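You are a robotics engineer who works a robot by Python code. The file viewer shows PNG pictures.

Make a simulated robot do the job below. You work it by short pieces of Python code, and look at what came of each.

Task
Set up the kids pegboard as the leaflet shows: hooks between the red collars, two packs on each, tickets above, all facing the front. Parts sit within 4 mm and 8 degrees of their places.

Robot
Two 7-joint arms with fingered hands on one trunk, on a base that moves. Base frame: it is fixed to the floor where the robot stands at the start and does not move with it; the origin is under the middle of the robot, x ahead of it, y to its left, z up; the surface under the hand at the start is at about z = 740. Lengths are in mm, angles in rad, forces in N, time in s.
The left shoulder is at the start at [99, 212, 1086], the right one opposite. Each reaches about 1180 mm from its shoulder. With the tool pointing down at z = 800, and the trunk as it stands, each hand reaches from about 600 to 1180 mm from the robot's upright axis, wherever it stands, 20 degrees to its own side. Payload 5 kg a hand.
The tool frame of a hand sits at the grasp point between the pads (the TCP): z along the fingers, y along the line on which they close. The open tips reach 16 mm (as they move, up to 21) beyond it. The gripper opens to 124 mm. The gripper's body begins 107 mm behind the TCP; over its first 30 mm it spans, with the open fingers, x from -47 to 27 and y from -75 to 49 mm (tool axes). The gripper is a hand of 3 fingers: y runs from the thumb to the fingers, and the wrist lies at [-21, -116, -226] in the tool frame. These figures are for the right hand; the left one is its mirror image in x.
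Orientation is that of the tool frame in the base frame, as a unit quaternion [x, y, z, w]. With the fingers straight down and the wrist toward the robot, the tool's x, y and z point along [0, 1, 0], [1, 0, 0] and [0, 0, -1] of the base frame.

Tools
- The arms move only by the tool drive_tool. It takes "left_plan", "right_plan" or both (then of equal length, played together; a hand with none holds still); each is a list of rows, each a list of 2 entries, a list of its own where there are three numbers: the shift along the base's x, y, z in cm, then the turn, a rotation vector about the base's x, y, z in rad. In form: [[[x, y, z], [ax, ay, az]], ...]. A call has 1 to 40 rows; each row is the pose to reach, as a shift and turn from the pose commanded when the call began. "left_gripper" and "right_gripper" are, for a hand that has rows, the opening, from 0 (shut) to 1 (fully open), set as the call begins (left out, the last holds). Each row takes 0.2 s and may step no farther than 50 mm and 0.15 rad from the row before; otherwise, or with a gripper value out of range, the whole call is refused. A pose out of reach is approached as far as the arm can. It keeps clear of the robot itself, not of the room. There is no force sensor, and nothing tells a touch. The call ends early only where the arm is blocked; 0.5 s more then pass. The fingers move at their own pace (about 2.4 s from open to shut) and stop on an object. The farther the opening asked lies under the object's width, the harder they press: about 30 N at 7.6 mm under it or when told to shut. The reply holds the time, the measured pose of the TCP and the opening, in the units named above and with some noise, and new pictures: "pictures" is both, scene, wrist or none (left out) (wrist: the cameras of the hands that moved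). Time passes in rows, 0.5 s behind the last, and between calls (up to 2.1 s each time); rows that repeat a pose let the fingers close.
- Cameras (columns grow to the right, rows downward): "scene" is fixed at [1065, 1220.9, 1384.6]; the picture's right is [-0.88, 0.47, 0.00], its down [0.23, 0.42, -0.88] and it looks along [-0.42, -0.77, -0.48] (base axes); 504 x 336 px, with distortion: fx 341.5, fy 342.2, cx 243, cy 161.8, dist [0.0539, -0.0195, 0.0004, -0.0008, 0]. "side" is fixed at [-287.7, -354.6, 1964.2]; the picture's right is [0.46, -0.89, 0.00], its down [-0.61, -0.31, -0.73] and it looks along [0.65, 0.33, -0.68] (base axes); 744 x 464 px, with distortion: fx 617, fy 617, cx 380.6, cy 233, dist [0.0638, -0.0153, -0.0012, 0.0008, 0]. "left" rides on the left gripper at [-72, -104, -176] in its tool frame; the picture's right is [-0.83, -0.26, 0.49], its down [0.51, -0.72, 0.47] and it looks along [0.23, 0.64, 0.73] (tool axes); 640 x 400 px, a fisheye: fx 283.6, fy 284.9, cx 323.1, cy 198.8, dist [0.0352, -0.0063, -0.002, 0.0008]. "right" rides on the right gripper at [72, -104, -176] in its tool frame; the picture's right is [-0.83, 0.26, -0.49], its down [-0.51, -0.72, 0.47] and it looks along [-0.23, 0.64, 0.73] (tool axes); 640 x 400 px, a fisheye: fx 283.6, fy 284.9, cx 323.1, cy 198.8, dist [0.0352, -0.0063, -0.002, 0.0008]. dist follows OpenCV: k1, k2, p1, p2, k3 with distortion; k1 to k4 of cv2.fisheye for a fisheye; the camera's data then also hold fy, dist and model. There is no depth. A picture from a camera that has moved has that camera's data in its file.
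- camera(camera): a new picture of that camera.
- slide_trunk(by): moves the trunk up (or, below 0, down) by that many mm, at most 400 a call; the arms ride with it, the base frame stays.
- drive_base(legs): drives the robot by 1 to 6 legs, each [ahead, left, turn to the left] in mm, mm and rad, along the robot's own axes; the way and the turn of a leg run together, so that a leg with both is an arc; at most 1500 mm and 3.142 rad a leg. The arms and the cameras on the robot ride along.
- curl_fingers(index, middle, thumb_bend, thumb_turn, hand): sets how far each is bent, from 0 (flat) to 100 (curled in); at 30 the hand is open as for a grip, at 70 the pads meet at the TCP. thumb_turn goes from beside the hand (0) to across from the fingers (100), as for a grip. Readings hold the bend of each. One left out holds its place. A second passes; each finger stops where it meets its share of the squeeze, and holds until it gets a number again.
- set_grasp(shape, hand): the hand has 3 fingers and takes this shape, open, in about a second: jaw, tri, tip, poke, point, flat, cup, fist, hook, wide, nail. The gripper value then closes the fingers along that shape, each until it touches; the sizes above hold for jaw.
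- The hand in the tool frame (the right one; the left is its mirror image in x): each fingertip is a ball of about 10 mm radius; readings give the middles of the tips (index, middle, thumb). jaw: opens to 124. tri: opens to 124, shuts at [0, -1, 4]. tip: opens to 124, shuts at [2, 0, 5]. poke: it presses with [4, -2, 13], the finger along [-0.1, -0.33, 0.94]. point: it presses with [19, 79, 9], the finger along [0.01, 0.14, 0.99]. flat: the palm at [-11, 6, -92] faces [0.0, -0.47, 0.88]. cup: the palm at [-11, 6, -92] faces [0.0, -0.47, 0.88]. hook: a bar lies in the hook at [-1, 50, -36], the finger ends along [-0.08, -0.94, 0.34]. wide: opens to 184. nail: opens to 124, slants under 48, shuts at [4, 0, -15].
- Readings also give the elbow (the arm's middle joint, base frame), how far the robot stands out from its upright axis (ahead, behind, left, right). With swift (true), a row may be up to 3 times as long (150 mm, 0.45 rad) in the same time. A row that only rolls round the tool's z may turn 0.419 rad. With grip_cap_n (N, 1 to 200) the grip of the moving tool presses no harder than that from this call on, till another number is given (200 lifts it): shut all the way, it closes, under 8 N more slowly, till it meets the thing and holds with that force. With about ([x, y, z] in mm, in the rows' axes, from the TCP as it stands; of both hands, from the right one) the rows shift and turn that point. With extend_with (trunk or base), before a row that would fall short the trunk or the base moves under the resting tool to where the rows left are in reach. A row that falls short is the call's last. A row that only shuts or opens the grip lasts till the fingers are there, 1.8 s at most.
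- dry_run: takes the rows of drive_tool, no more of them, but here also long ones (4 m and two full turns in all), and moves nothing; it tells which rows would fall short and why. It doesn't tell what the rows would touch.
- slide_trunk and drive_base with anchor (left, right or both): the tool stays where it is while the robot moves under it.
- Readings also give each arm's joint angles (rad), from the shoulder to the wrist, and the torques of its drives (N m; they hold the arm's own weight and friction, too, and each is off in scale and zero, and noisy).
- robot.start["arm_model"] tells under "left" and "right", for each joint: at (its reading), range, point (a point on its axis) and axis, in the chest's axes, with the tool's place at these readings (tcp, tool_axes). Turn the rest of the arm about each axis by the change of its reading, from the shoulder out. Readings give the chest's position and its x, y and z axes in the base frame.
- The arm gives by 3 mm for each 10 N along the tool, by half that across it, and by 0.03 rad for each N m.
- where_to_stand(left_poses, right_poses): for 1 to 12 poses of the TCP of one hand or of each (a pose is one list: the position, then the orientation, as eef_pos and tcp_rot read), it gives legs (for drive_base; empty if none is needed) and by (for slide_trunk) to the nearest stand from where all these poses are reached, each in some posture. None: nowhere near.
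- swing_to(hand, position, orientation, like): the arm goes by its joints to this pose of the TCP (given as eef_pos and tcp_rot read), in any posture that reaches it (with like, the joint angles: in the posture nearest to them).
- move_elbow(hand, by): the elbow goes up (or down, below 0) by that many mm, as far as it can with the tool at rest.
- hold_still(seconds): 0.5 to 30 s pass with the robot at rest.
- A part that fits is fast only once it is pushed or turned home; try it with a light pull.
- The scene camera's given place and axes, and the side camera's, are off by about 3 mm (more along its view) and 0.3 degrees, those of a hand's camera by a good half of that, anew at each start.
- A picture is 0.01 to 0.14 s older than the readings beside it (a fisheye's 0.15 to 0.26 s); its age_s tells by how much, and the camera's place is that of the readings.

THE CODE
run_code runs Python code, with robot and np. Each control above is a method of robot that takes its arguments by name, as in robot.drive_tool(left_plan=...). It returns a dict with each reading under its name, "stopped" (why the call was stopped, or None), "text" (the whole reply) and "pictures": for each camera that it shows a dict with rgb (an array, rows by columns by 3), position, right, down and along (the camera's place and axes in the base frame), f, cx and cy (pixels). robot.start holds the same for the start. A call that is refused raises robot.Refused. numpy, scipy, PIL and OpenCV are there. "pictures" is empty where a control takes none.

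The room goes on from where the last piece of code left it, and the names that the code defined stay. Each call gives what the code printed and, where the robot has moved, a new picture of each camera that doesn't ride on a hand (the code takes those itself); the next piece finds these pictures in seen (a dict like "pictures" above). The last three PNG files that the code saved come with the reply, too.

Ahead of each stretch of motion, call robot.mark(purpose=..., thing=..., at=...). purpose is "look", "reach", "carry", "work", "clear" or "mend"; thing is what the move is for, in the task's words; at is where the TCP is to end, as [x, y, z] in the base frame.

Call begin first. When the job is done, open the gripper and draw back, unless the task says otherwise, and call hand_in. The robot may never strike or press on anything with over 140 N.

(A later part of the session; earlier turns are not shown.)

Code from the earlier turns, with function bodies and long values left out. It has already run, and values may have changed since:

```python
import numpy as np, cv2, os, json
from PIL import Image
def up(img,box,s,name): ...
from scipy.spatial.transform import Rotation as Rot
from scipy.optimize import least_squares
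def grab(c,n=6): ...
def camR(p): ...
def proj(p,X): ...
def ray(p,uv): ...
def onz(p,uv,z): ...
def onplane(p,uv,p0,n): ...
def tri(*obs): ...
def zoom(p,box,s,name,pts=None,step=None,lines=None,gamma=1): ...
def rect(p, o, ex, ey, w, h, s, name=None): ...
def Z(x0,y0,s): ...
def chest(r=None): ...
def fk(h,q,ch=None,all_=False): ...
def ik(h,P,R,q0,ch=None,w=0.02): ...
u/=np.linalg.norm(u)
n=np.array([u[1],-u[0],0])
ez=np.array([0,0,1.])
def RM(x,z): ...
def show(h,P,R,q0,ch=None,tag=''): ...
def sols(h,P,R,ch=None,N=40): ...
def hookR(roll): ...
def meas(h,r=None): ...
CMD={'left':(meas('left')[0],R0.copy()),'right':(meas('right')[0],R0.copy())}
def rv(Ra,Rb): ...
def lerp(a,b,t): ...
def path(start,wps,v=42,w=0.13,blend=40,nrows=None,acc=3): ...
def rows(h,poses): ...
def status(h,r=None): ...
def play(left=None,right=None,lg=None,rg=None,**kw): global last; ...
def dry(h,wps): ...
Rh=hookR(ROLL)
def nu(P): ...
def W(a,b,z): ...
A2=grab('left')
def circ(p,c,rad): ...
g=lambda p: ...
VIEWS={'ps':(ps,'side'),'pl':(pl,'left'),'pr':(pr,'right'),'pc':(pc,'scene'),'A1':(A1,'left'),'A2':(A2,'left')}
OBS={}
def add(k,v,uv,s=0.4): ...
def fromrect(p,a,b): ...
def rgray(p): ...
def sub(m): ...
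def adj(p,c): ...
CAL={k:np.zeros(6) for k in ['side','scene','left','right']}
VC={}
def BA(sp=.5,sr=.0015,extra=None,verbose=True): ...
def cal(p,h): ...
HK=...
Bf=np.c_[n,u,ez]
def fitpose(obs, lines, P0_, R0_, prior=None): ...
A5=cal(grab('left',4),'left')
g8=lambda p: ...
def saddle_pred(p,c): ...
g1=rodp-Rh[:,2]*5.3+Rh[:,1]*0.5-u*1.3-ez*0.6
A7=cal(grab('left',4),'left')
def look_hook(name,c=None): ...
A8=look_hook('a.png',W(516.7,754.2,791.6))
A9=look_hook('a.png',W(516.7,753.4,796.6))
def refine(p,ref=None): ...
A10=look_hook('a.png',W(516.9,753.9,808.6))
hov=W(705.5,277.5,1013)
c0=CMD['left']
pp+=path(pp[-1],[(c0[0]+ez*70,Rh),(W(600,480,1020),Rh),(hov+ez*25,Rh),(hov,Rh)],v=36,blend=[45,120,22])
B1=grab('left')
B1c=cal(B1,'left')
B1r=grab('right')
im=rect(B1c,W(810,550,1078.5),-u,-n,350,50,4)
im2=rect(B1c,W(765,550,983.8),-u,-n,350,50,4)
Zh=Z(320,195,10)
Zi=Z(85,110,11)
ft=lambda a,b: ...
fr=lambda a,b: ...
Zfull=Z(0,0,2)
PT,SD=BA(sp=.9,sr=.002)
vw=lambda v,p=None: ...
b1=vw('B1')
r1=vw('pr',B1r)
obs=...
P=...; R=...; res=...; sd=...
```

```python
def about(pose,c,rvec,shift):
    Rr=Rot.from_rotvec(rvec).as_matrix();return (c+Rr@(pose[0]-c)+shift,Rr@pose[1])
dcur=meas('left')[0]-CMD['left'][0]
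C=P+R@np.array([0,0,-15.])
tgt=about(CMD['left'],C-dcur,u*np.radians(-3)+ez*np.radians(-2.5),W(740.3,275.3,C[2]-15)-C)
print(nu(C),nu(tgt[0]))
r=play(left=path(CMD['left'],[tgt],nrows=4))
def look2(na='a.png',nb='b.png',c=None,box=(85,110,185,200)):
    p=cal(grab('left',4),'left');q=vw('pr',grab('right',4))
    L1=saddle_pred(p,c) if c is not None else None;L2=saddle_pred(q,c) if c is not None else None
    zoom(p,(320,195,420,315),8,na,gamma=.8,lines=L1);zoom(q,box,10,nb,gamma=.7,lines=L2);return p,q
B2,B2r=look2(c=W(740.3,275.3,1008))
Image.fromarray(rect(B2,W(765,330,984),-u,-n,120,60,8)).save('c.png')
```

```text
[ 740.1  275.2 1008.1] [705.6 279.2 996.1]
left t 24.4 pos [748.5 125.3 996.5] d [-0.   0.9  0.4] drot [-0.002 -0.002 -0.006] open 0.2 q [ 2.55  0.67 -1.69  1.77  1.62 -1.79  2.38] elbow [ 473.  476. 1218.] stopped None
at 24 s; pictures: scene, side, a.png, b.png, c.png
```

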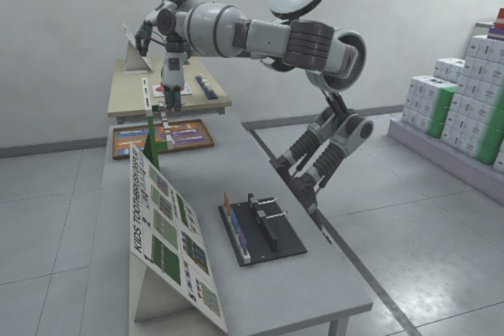

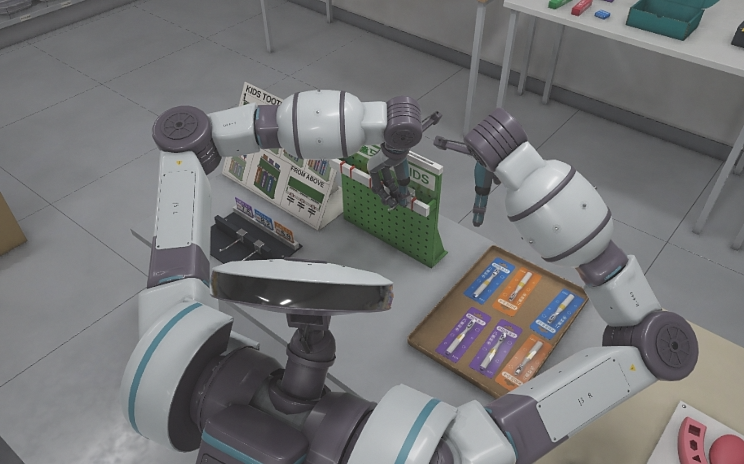

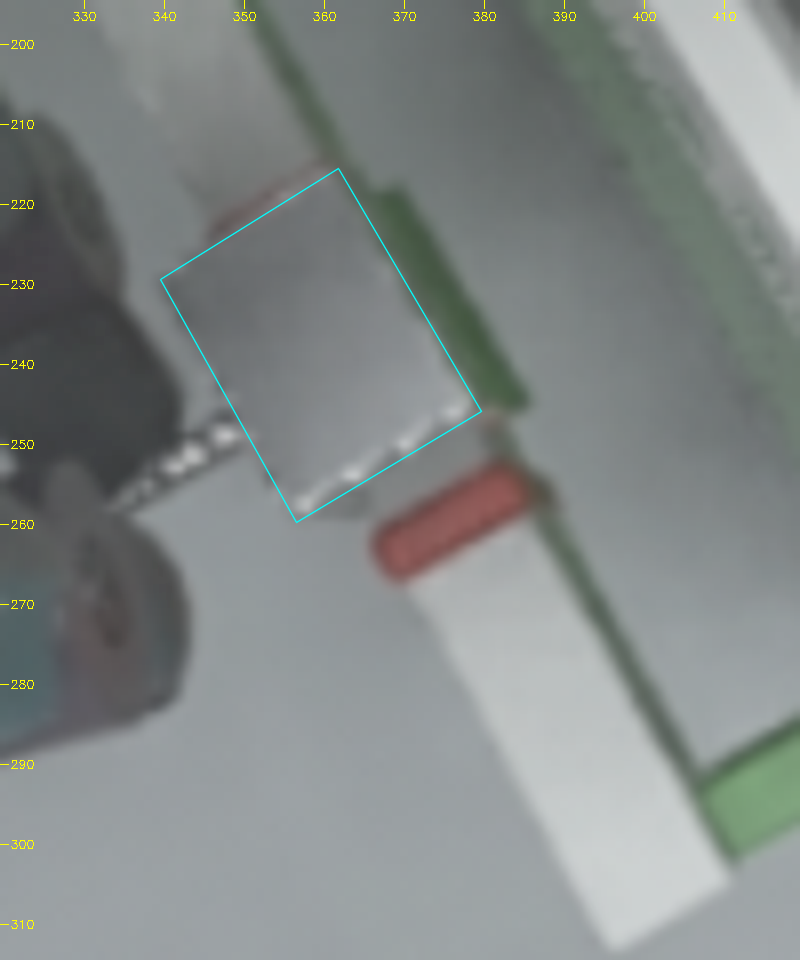

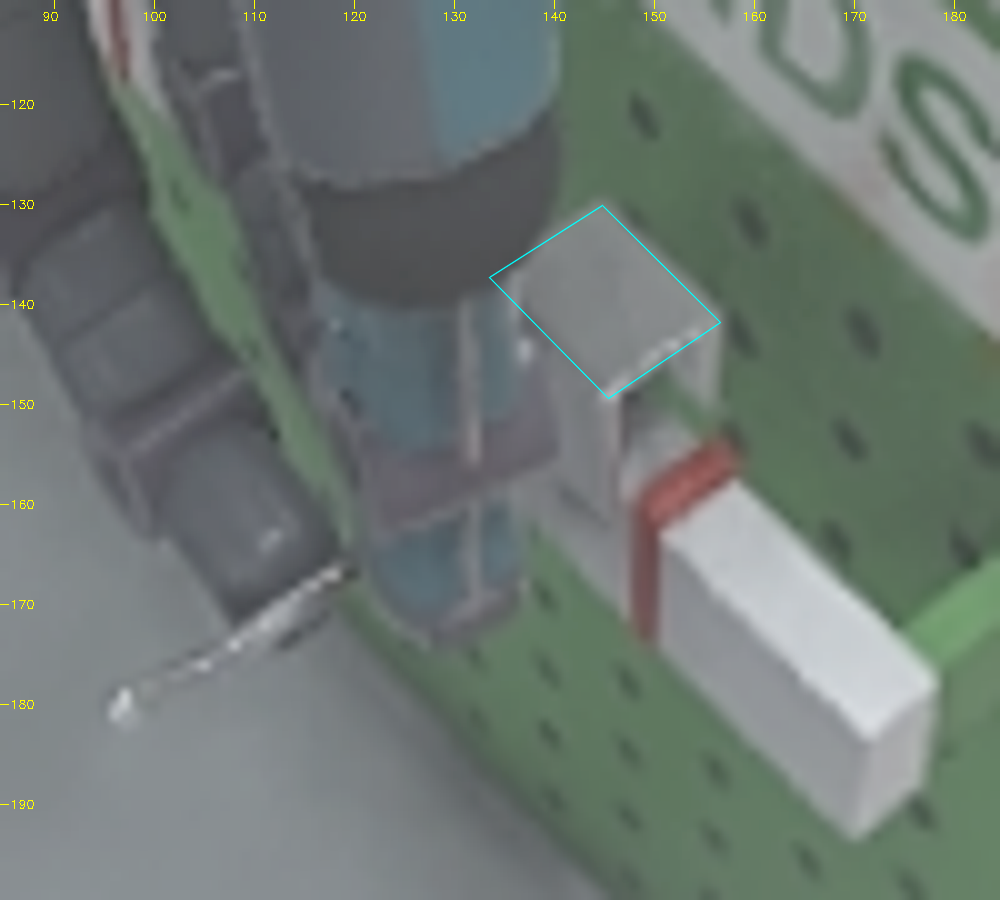

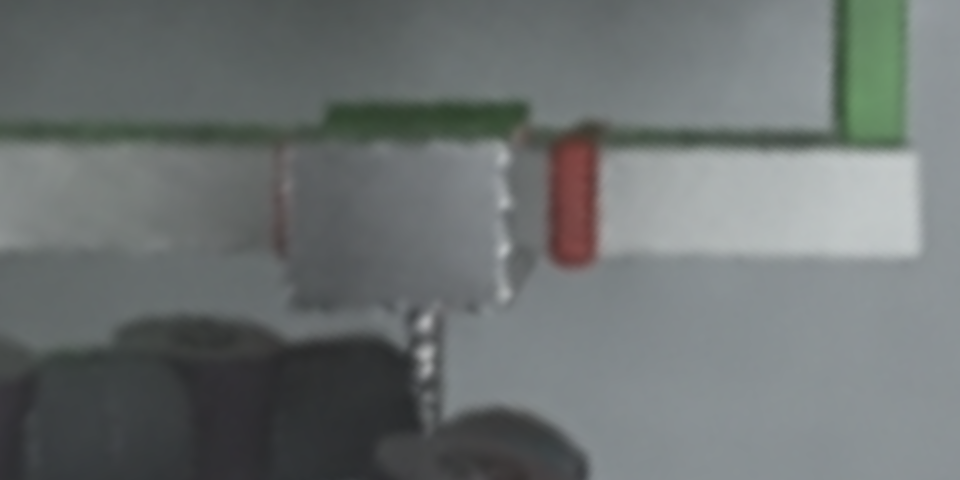

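```python
c0=CMD['left']
t1=(c0[0]+W(0.2,-1.3,-8),c0[1]);t2=(c0[0]+W(0.2,-1.3,-23),c0[1])
r=play(left=path(c0,[t1,t2],nrows=5,blend=3))
B3,B3r=look2(c=W(740.8,275.3,985.8))
Image.fromarray(rect(B3,W(765,330,985),-u,-n,120,60,8)).save('c.png')
print(r['left_fingertips'],r['left_joint torques'])
```

```text
left t 25.7 pos [747.9 121.8 975.2] d [-0.6 -1.3  2.1] drot [-0.001 -0.002 -0.004] open 0.2 q [ 2.52  0.67 -1.7   1.79  1.59 -1.77  2.4 ] elbow [ 477.  480. 1205.] stopped None
[[-9.0, 9.3, 4.9], [15.5, 8.2, 5.2], [-1.0, -9.8, 4.5]] [39.42, -2.57, 18.51, -1.03, -0.5, -0.06, 0.1]
at 26 s; pictures: scene, side, a.png, b.png, c.png
```

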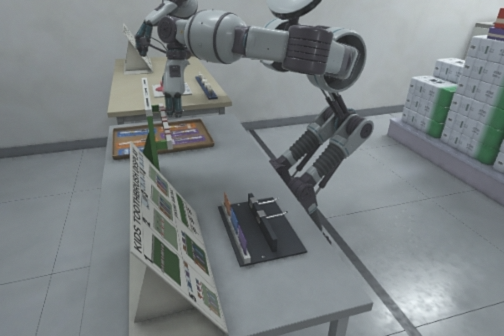

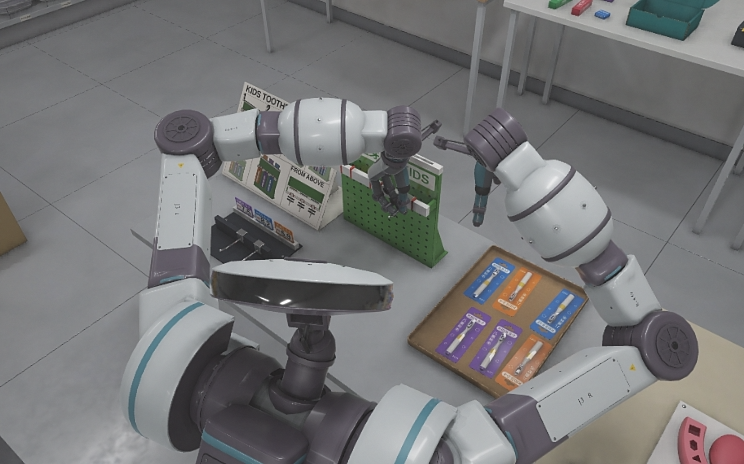

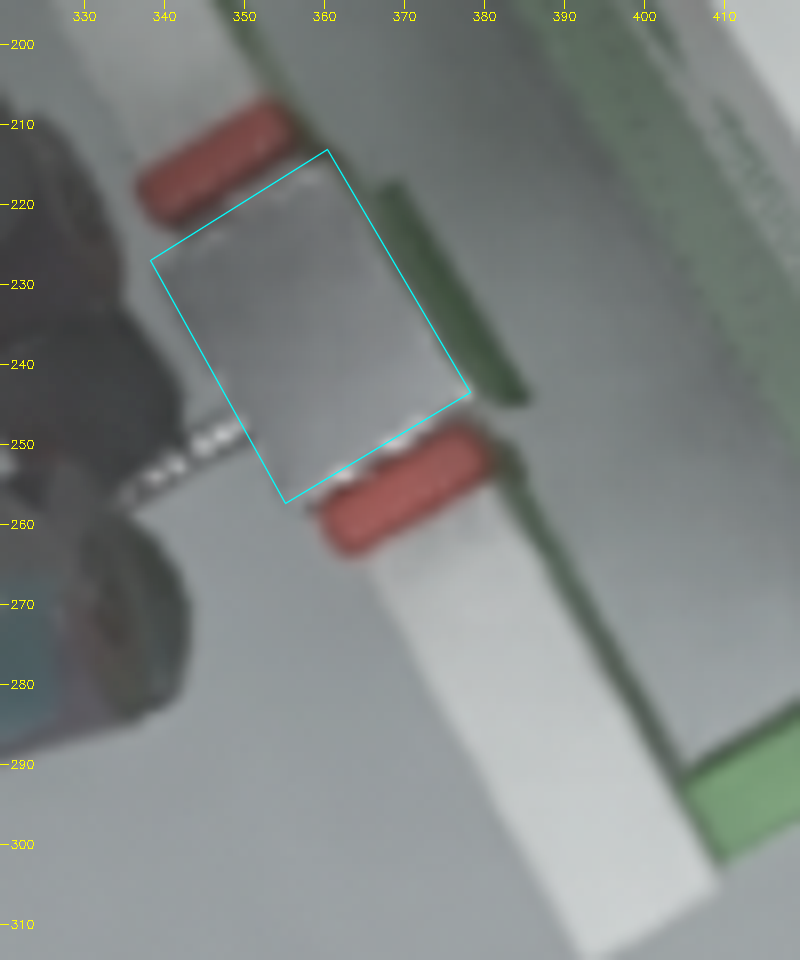

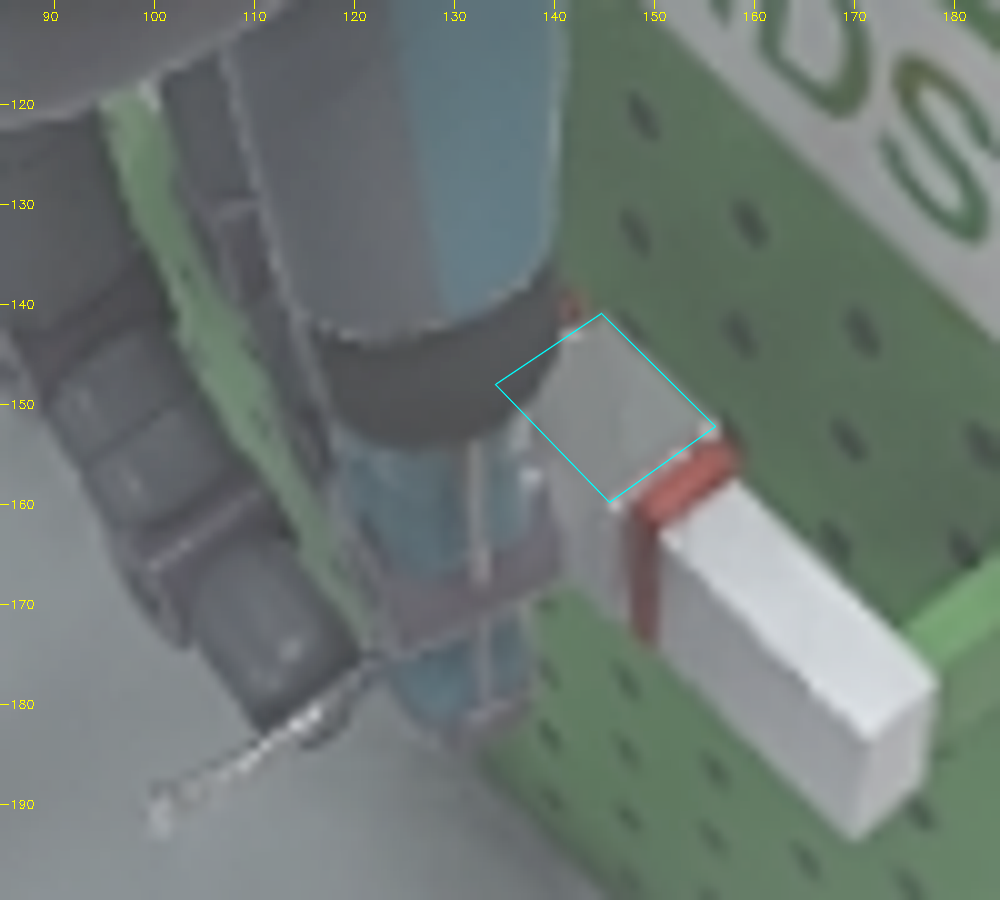

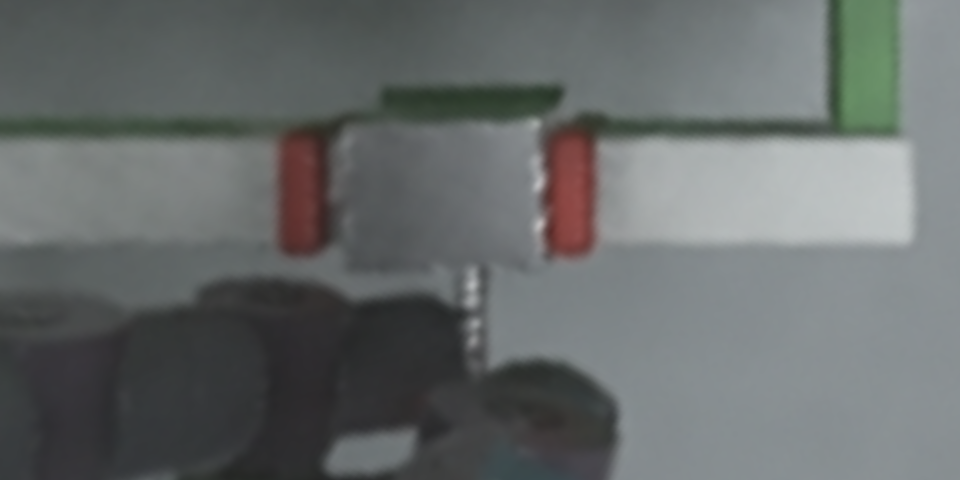

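```python
seat=CMD['left']
robot.mark(purpose='work',thing='hook',at=(seat[0]+ez*6).round().tolist())
r=play(left=path(seat,[(seat[0]+ez*6.5,seat[1])],nrows=2))
B4,B4r=look2(c=W(740.8,274.5,985.8))
print(r['left_fingertips'],r['left_joint torques'])
```

```text
left t 26.3 pos [747.4 123.1 978.9] d [-1.1  0.  -0.7] drot [-0.001 -0.002 -0.004] open 0.2 q [ 2.54  0.67 -1.71  1.79  1.6  -1.77  2.4 ] elbow [ 476.  483. 1212.] stopped None
[[-9.0, 9.3, 4.9], [15.5, 8.2, 5.2], [-1.0, -9.8, 4.5]] [41.03, -3.35, 19.62, -2.12, -0.59, -0.2, 0.06]
at 26 s; pictures: scene, side, a.png, b.png
```

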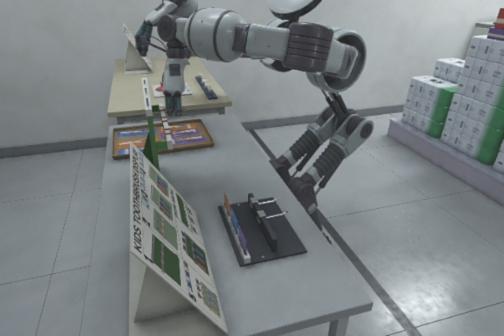

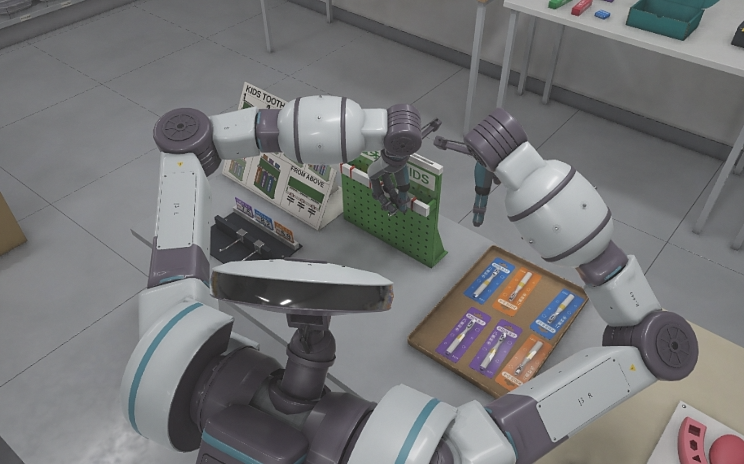

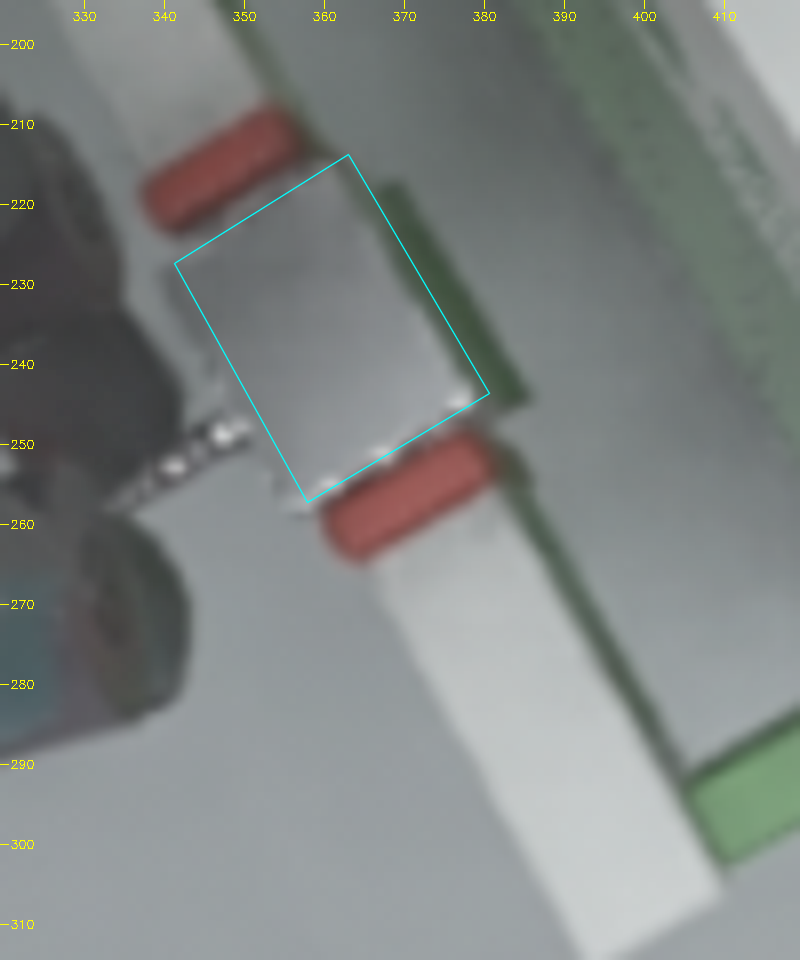

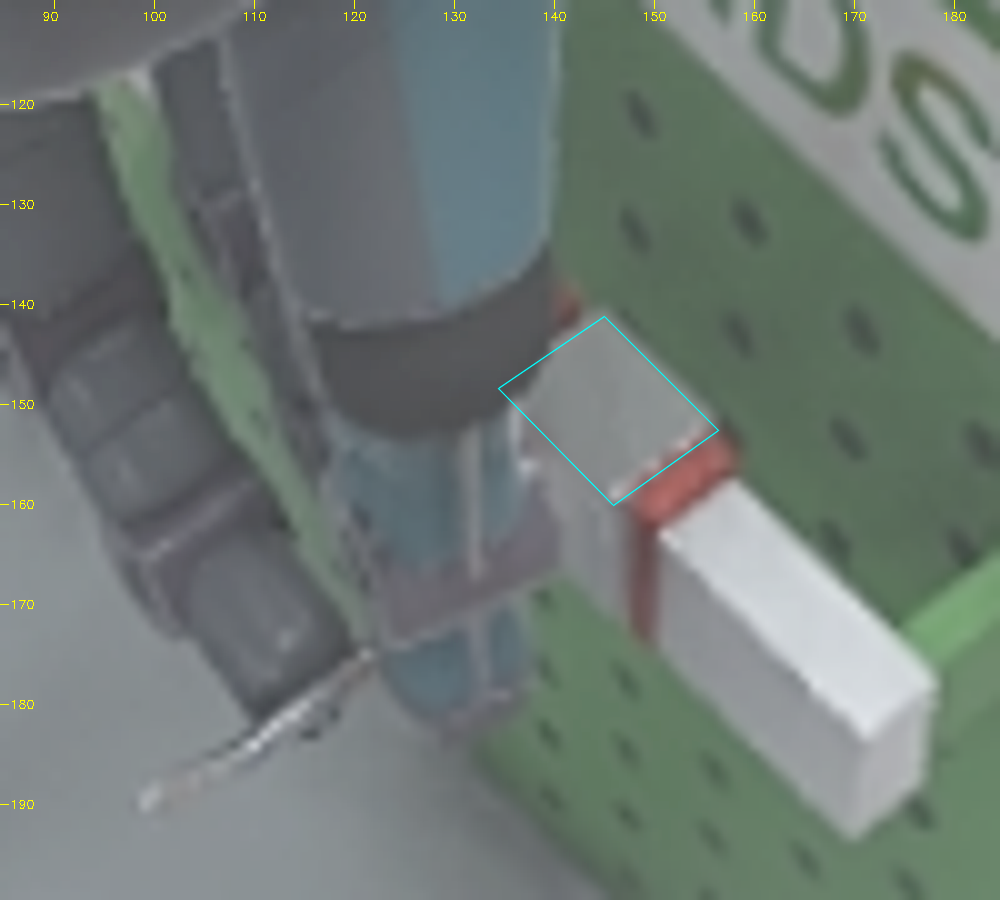

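```python
GH1=g1.copy()
def leave_and_fetch(g):
    c0=CMD['left']
    robot.mark(purpose='clear',thing='hook',at=(c0[0]-c0[1][:,2]*45).round().tolist())
    dn=(c0[0]-ez*3,c0[1])
    play(left=[dn,dn],lg=0.17)
    robot.mark(purpose='reach',thing='hook',at=g.round().tolist())
    pp=path(dn,[(c0[0]-c0[1][:,2]*60-n*5,c0[1]),(W(570,560,1030),Rh),(g-Rh[:,2]*80,Rh),(g-ez*4,Rh)],v=42,blend=[30,120,40])
    return play(left=pp+[(g,Rh)])
g2=GH1-u*77.9
r=leave_and_fetch(g2)
A11=look_hook('a.png',W(516.7,676.3,791.6))
zoom(vw('pr',grab('right',4)),(85,110,185,200),10,'b.png',gamma=.7)
q=refine(A11) if False else None
```

```text
left t 27.2 pos [748.3 124.3 975. ] d [-0.2  1.2 -1.6] drot [-0.001 -0.002 -0.004] open 2.6 q [ 2.54  0.67 -1.71  1.79  1.6  -1.77  2.4 ] elbow [ 476.  480. 1212.] stopped None
left t 31.9 pos [614.3 560.3 779.4] d [-0.3  0.4  1.4] drot [-0.    -0.002  0.003] open 19.5 q [ 2.34  1.49 -1.84  1.92  1.25 -1.51  1.82] elbow [ 173.  686. 1084.] stopped None
[[-8.9, 19.2, 5.0], [15.7, 20.2, 4.7], [-0.1, -22.0, 4.3]] [63.0, 63.0, 65.0, 100.0] [21.71, -4.28, 20.17, 2.65, -0.7, 0.25, 0.13]
at 32 s; pictures: scene, side, a.png, b.png
```

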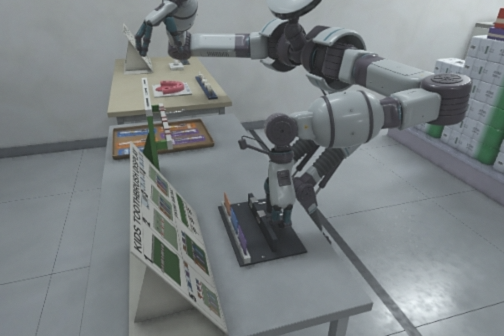

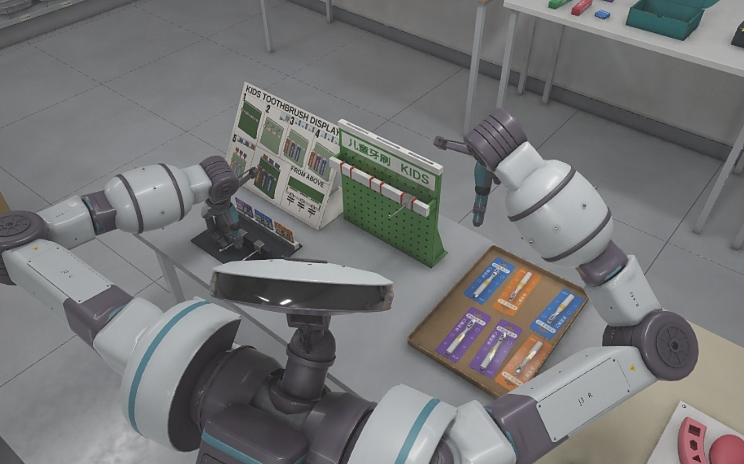

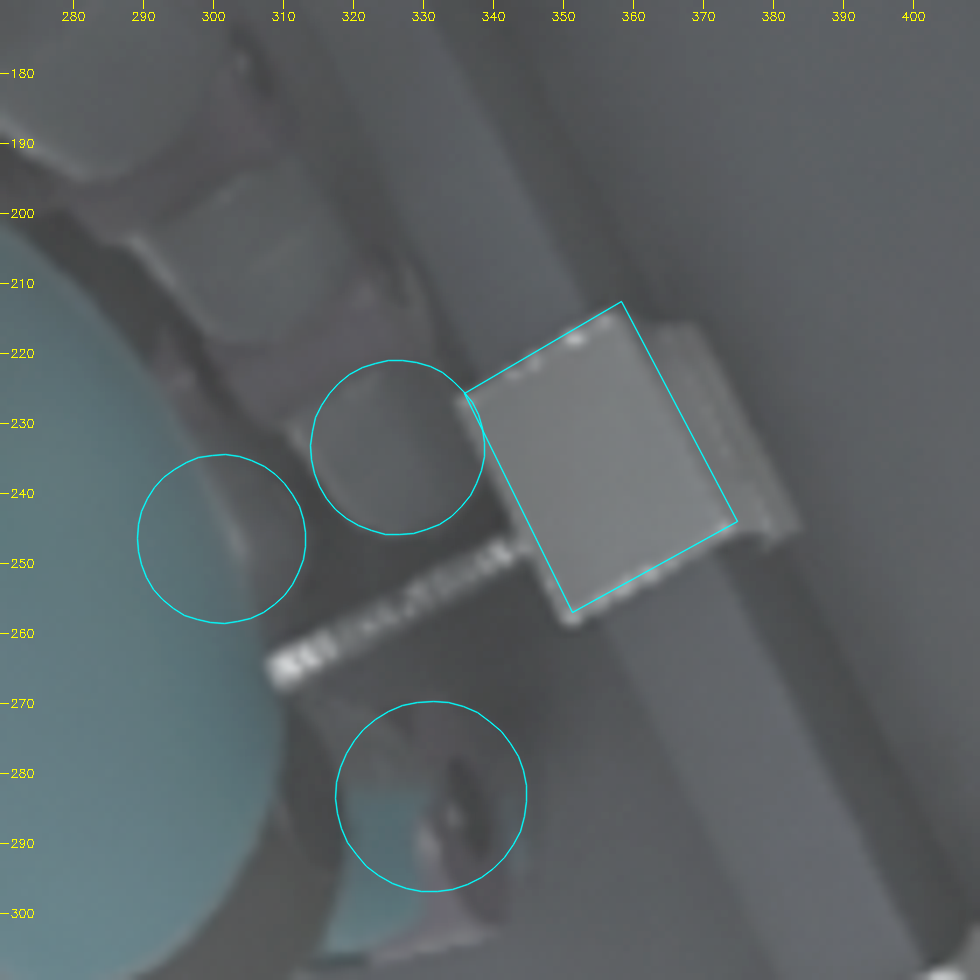

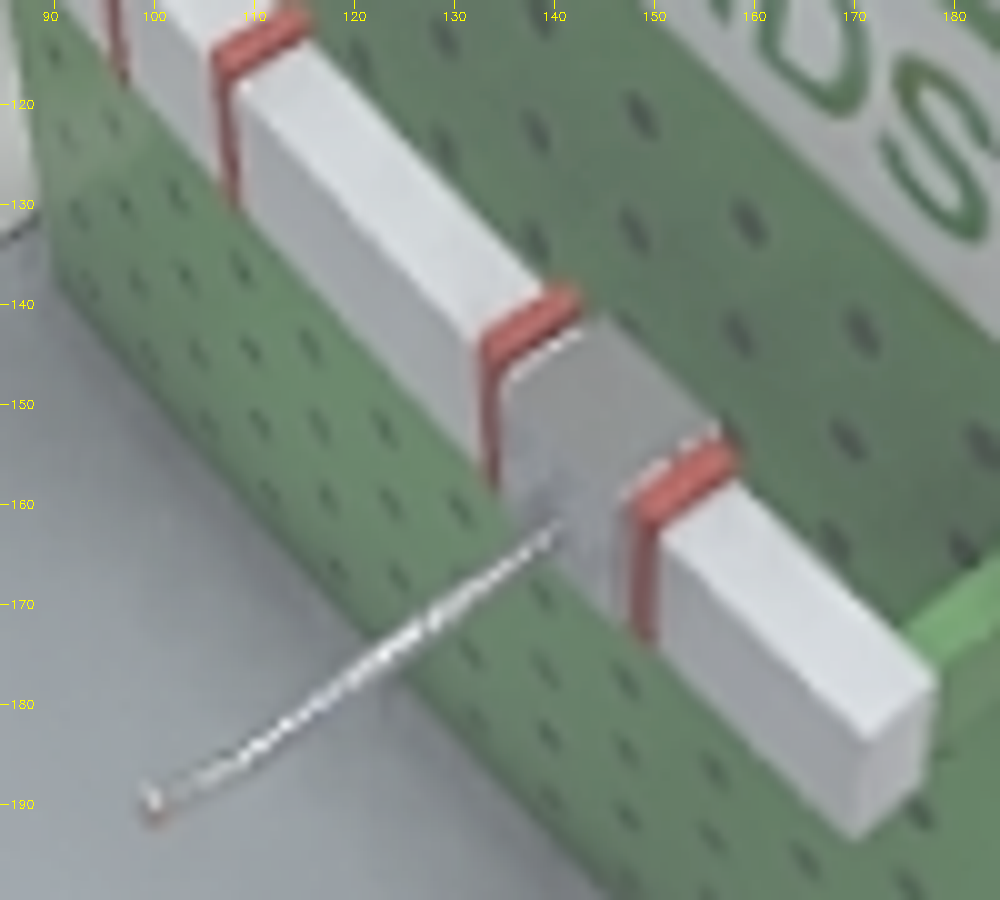

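```python
from scipy.ndimage import map_coordinates,gaussian_filter
def simreg(pa,pb,poly,init=(0,0),sig=1.0):
    m=np.zeros((400,640),np.uint8);cv2.fillPoly(m,[np.array(poly,np.int32)],1);ys,xs=np.nonzero(m);c=np.array([xs.mean(),ys.mean()])
    a=gaussian_filter(g8(pa).astype(float),sig)[ys,xs];b=gaussian_filter(g8(pb).astype(float),sig)
    def f(x):
        s,t=np.cos(x[3])*(1+x[2]),np.sin(x[3])*(1+x[2])
        X=c[0]+x[0]+s*(xs-c[0])-t*(ys-c[1]);Y=c[1]+x[1]+t*(xs-c[0])+s*(ys-c[1])
        return map_coordinates(b,[Y,X],order=1)*(1+x[4])+x[5]-a
    s=least_squares(f,[*init,0,0,0,0],x_scale=[1,1,.02,.02,.1,10],loss='soft_l1',f_scale=3);return s.x.round(3),np.median(abs(s.fun)).round(1)
poly=[(336,226),(358,212),(373,215),(390,249),(352,266),(343,250)]
for k,p in [('A8',A8),('A9',A9),('A10',A10),('A5',A5),('A2',A2),('A11',A11)]: print(k,simreg(A7,p,poly,(0,-2)))
```

```text
A8 (array([ 1.129e+00,  1.573e+00, -3.000e-03,  6.000e-03,  6.900e-02,
       -3.161e+00]), np.float64(1.0))
A9 (array([ 1.169, -0.401, -0.018, -0.002, -0.034,  0.839]), np.float64(1.2))
A10 (array([ 1.843,  0.173, -0.022,  0.007, -0.129,  6.305]), np.float64(1.3))
A5 (array([ 3.143e+00, -2.711e+00, -1.600e-02,  1.000e-03, -1.350e-01,
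        6.871e+00]), np.float64(1.4))
A2 (array([ 5.956, -0.988, -0.025,  0.021, -0.046,  0.885]), np.float64(1.1))
A11 (array([-1.45 , -2.215, -0.013,  0.015, -0.074,  3.554]), np.float64(1.1))
at 32 s; pictures: none, as the robot has not moved
```

```python
g2b=g2-ez*2.5+u*0.3
r=play(left=[(g2b-ez*4,Rh),(g2b,Rh)])
A12=cal(grab('left',3),'left');print(simreg(A7,A12,poly,(0,-2)))
```

```text
left t 32.7 pos [614.1 558.9 774.8] d [-0.6 -1.2 -0.7] drot [ 0.002 -0.003 -0.001] open 19.5 q [ 2.34  1.48 -1.84  1.92  1.24 -1.51  1.82] elbow [ 174.  689. 1086.] stopped None
(array([-2.984, -1.205,  0.006,  0.029, -0.07 ,  3.844]), np.float64(1.1))
at 33 s; pictures: scene, side
```

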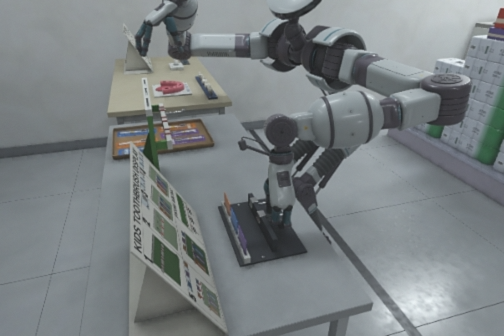

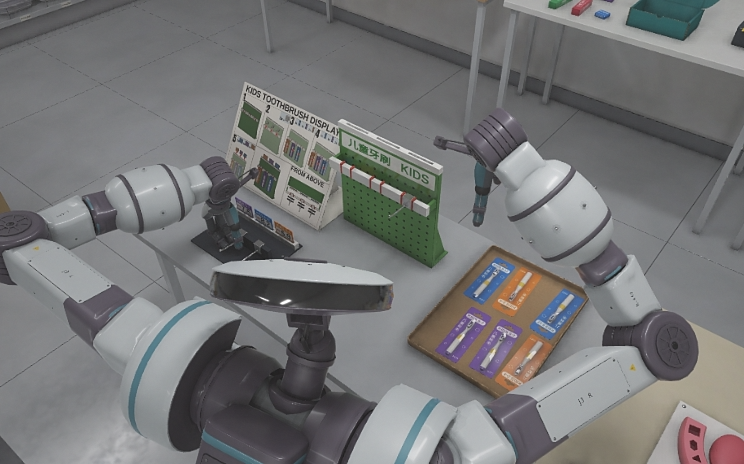

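```python
r=play(left=[CMD['left']],lg=0,grip_cap_n=12)
A13=cal(grab('left',3),'left');print(simreg(A7,A13,poly,(-2,0)),r['left_fingertips'])
robot.mark(purpose='carry',thing='hook',at=W(705,378,974).round().tolist())
r=play(left=path(CMD['left'],[(g2b+ez*18,Rh)],nrows=4))
A14=look_hook('a.png',W(516.7,676.3,808));print(simreg(A7,A14,poly,(0,0)))
```

```text
left t 34.0 pos [614.3 559.  774.3] d [-0.4 -1.1 -1.2] drot [-0.    -0.003  0.001] open 0.2 q [ 2.34  1.48 -1.84  1.92  1.24 -1.51  1.82] elbow [ 174.  689. 1086.] stopped None
(array([-1.751e+00, -6.800e-01, -3.000e-03,  1.200e-02, -4.100e-02,
        3.004e+00]), np.float64(1.1)) [[-7.7, 10.2, 4.8], [16.1, 9.8, 5.1], [-0.7, -8.2, 3.2]]
left t 35.2 pos [614.9 561.1 792.6] d [ 0.2  1.  -0.9] drot [-0.    -0.003  0.001] open 0.2 q [ 2.35  1.49 -1.82  1.92  1.26 -1.54  1.81] elbow [ 172.  686. 1090.] stopped None
[[-9.0, 6.4, 4.6], [15.5, 7.2, 3.8], [-0.2, -3.1, 1.3]] [71.0, 71.0, 73.0, 100.0] [21.56, -4.53, 20.49, 2.75, -0.56, -0.06, 0.08]
(array([-7.8290e+00, -1.8034e+01, -3.9200e-01,  1.3000e-02, -1.2640e+00,
        9.1416e+01]), np.float64(3.1))
at 35 s; pictures: scene, side, a.png
```

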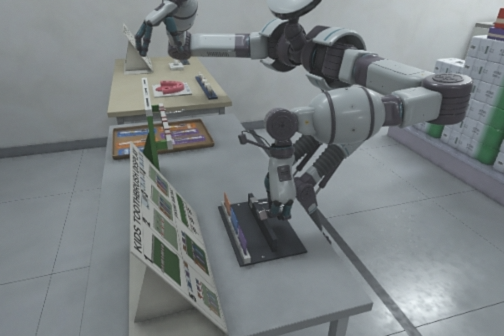

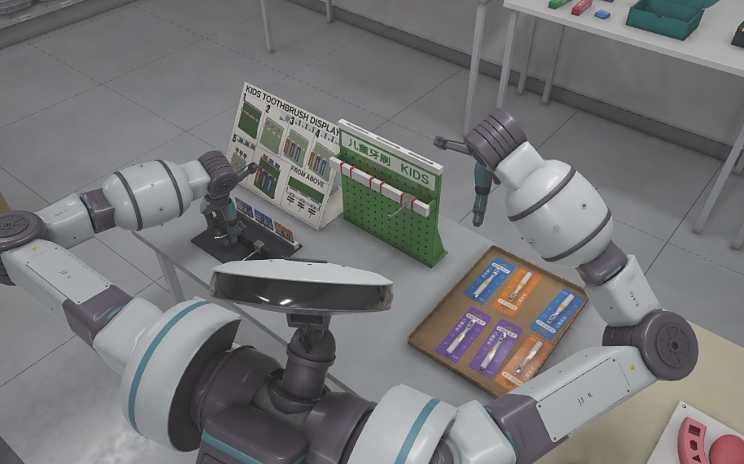

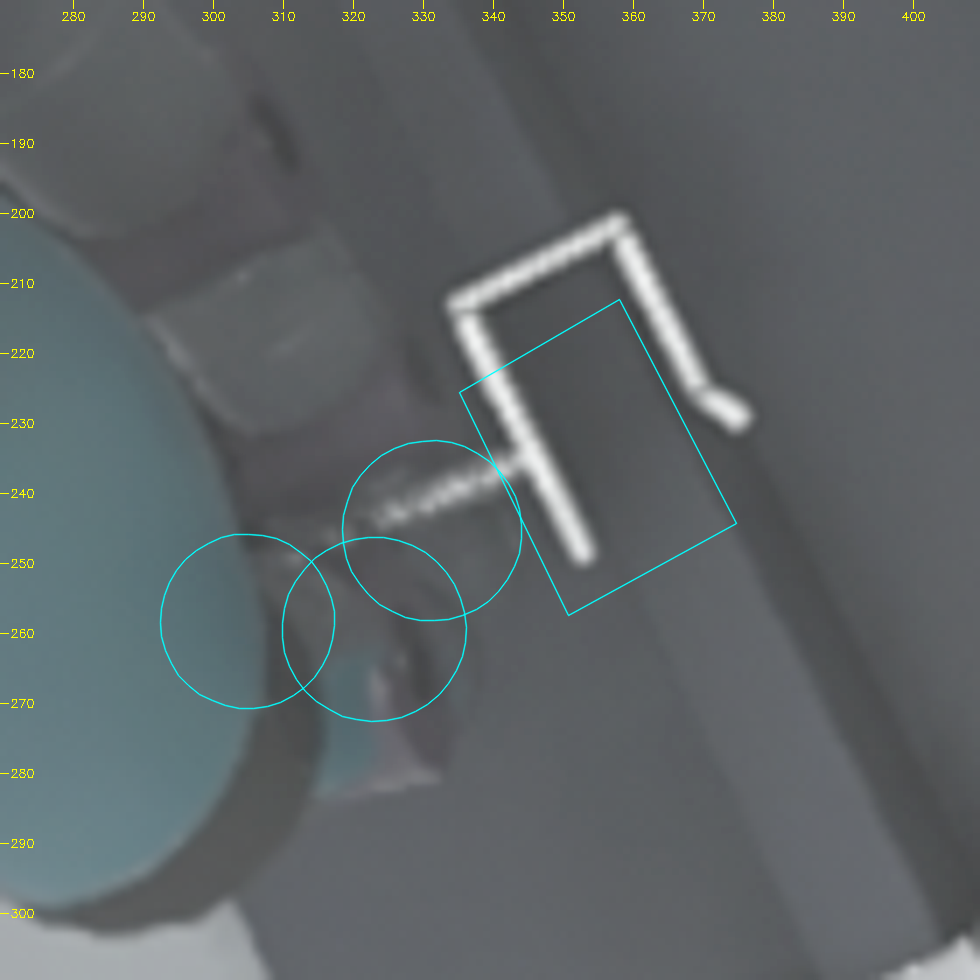

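```python
sd6=cal(grab('side',8),'side');sc6=cal(grab('scene',8),'scene')
zoom(sd6,(200,205,270,265),14,'b.png',gamma=.6)
zoom(sc6,(240,185,310,245),14,'c.png',gamma=.6)
zoom(A14,(300,185,400,275),11,'a.png',gamma=.5)
```

```text
at 35 s; pictures: b.png, c.png, a.png
```

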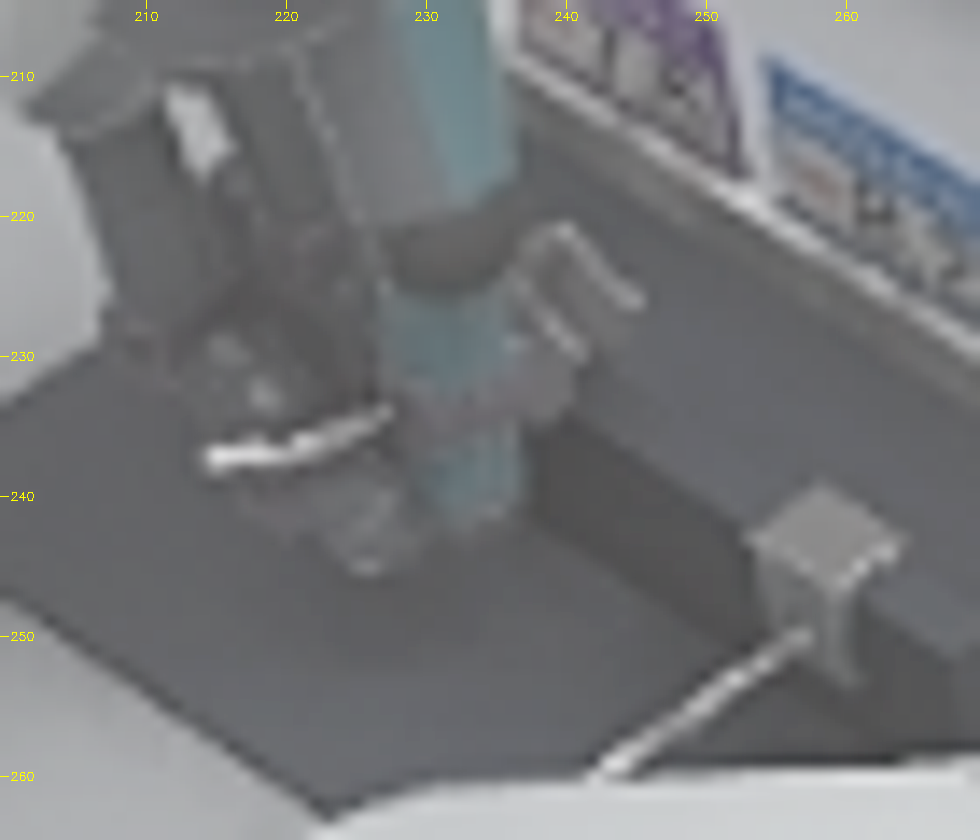

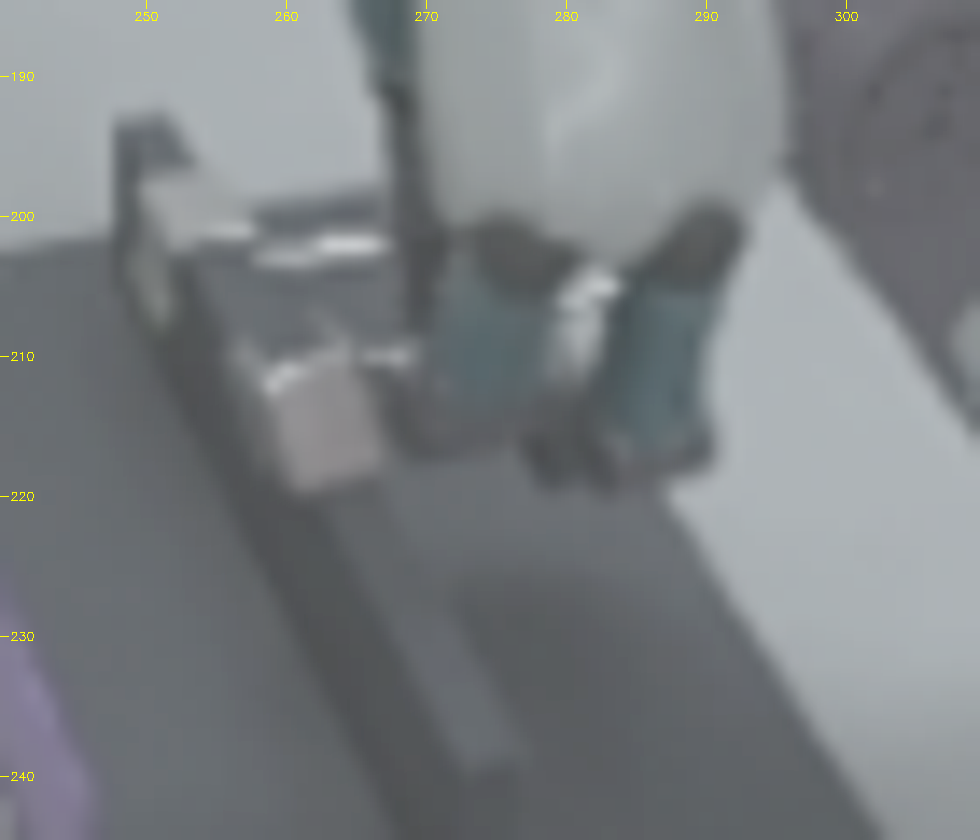

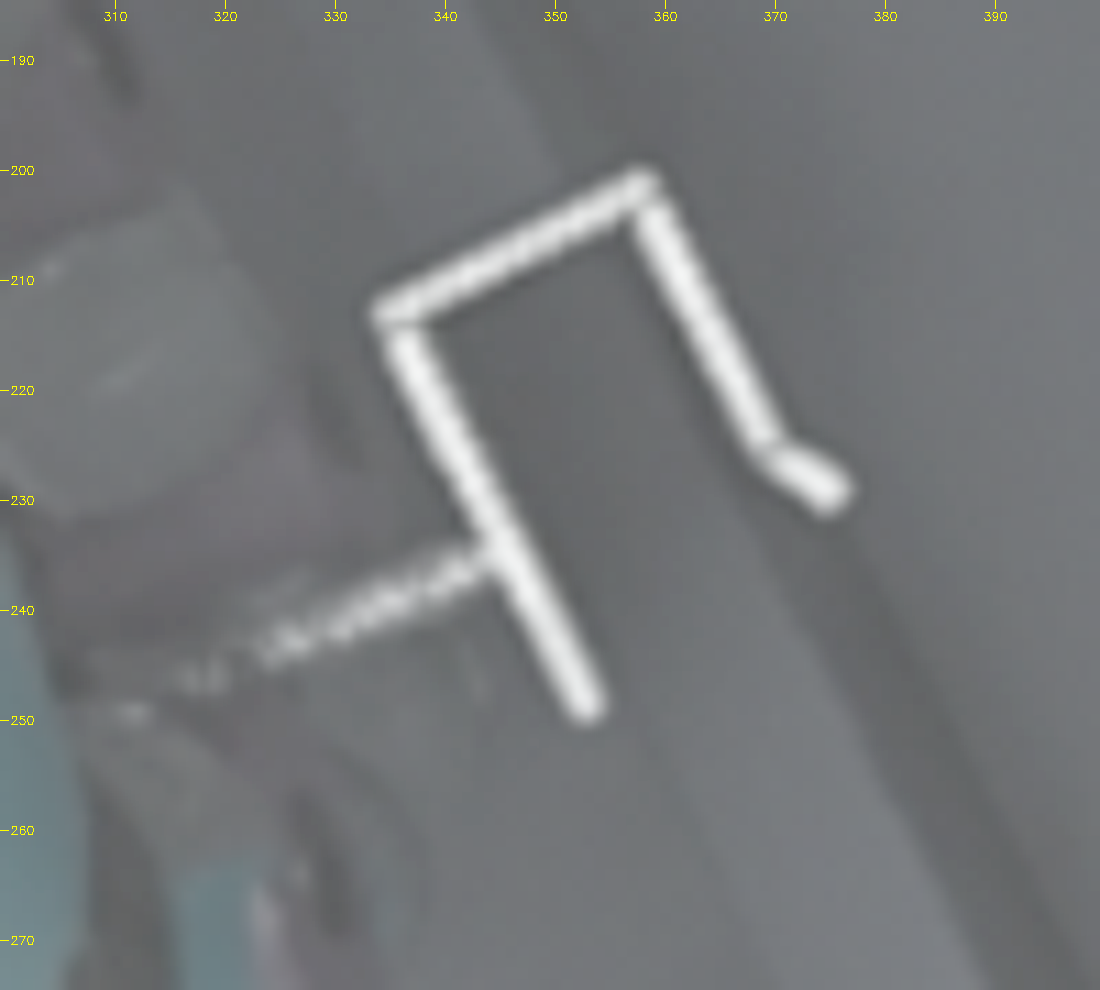

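```python
Zj=Z(300,185,11);Zk=Z(200,205,14);Zl=Z(240,185,14)
Rinit=Rot.from_rotvec(-n*np.radians(70)).as_matrix()@Bf
best=None
for Lf in [25,26,27,28,29]:
  for Lk in [16,17,18]:
    obs=[(A14,HK['FR'],Zj(368,308),.4),(A14,HK['BR'],Zj(650,166),.4),(A14,(-8.3,-12.4,-Lf),Zj(593,722),.4),(A14,(8.3,-12.4,-Lk),Zj(768,452),.4),
     (sd6,HK['BR'],Zk(563,225),.4),(sd6,(-8.3,-12.4,-Lf),Zk(585,360),.4),(sd6,HK['tip'],Zk(215,459),.4)]+[(sc6,HK[k],Zl(*p),.5) for k,p in dict(BR=(265,385),FR=(357,358),FL=(388,468),BL=(295,497)).items()]
    P,R,res,sd=fitpose(obs,[(A14,HK['root'],(-65,0,-16),Zj(*p),.7) for p in[(270,648),(470,563)]],W(518,700,806),Rinit)
    if best is None or (res**2).sum()<best[0]: best=((res**2).sum(),Lf,Lk,P,R,res,sd)
_,Lf,Lk,P,R,res,sd=best
print(Lf,Lk,nu(P),(Bf.T@R).round(3),res.round(1),sd.round(2))
pm,Rm=meas('left')
for k,m in list(HK.items())+[('front leg end L',(-7.3,12.4,-Lf)),('knee L',(7.3,12.4,-Lk)),('front leg end R',(-7.3,-12.4,-Lf)),('grip',(-33,0,-17)),('com',(-10,0,-11))]:
    X=P+R@np.array(m);print(k,nu(X),(Rm.T@(X-pm)).round(1))
Image.fromarray((255*(rect(A14,W(545,740,790),-u,-n,120,70,8)/255.)**.5).astype(np.uint8)).save('a.png')
print([nu(onz(A14,Zj(*p),790)) for p in [(560,165),(480,0),(740,530),(990,980),(640,740),(780,980)]])
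```

```text
29 18 [519.3 698.4 802.6] [[ 0.976 -0.2    0.084]
 [-0.023  0.291  0.956]
 [-0.216 -0.936  0.28 ]] [ 2.  -0.8  0.   1.6  0.1  0.5 -1.5 -1.4 -0.5  0.4 -0.7 -0.8 -0.1  1.
  0.5 -0.6 -0.  -1.1  0.1 -0.8  0.9 -0.5 -0.  -0.3] [0.31 0.29 0.65 0.03 0.02 0.01]
FL [507.8 702.2 793. ] [-24.8  22.6  -8.6]
BL [525.9 701.8 789. ] [-42.9  23.6  -4.6]
BR [530.9 694.6 812.2] [-48.    8.9 -24. ]
FR [512.7 695.  816.2] [-29.8   7.9 -27.9]
tip [441.3 689.9 816.6] [ 41.6   3.  -26.8]
root [508.8 681.7 799.7] [-25.8   1.1  -7.8]
bend [454.4 683.  811.7] [ 28.6  -1.8 -19.7]
front leg end L [507.3 674.4 784.5] [-24.3  -0.5   8.9]
knee L [522.5 684.6 784.4] [-39.4   9.1   5.6]
front leg end R [512.3 667.2 807.7] [-29.3 -15.3 -10.4]
grip [485.7 682.9 805. ] [ -2.7   0.4 -13.3]
com [508.7 688.1 801.7] [-25.7   6.4 -11.9]
[array([522.7, 705.2, 790. ]), array([523.1, 718.8, 790. ]), array([522. , 676.7, 790. ]), array([523.1, 642.6, 790. ]), array([509.5, 667.5, 790. ]), array([510.7, 649. , 790. ])]
at 35 s; pictures: a.png
```

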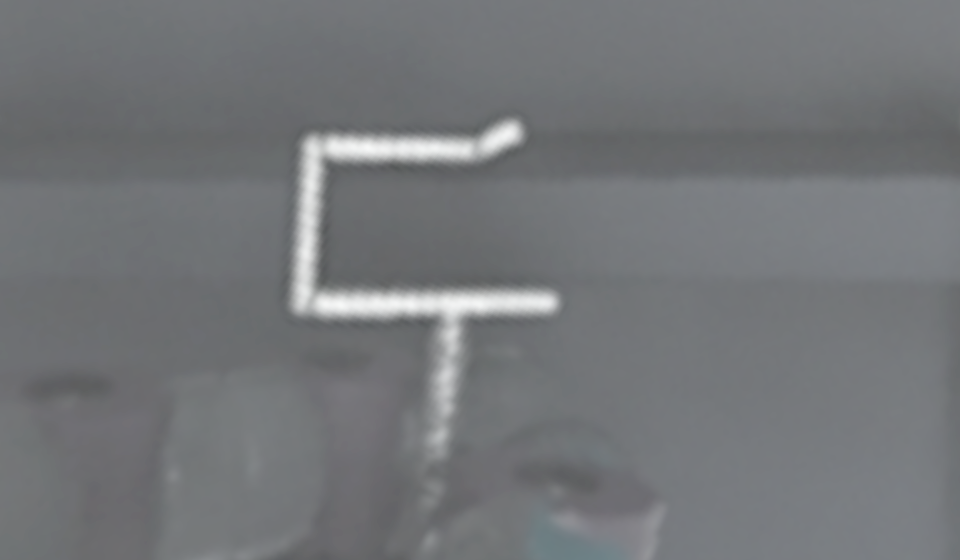

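```python
c0=CMD['left']
robot.mark(purpose='mend',thing='hook',at=(c0[0]-ez*26).round().tolist())
r=play(left=path(c0,[(c0[0]-ez*15+u*0.5,Rh)],nrows=5))
A15=look_hook('a.png',W(516.7,686,791.6))
sc6=cal(grab('scene',6),'scene');zoom(sc6,(240,185,310,245),14,'c.png',gamma=.6)
```

```text
left t 36.7 pos [614.  561.9 778.1] d [-0.8  1.3 -0.4] drot [-0.    -0.003  0.001] open 0.1 q [ 2.32  1.49 -1.82  1.92  1.24 -1.51  1.82] elbow [ 174.  686. 1088.] stopped None
[[-9.0, 6.4, 4.6], [15.5, 7.2, 3.8], [-0.2, -3.1, 1.3]] [71.0, 71.0, 73.0, 100.0] [20.48, -3.68, 20.11, 4.03, -0.7, 0.44, 0.06]
at 37 s; pictures: scene, side, a.png, c.png
```

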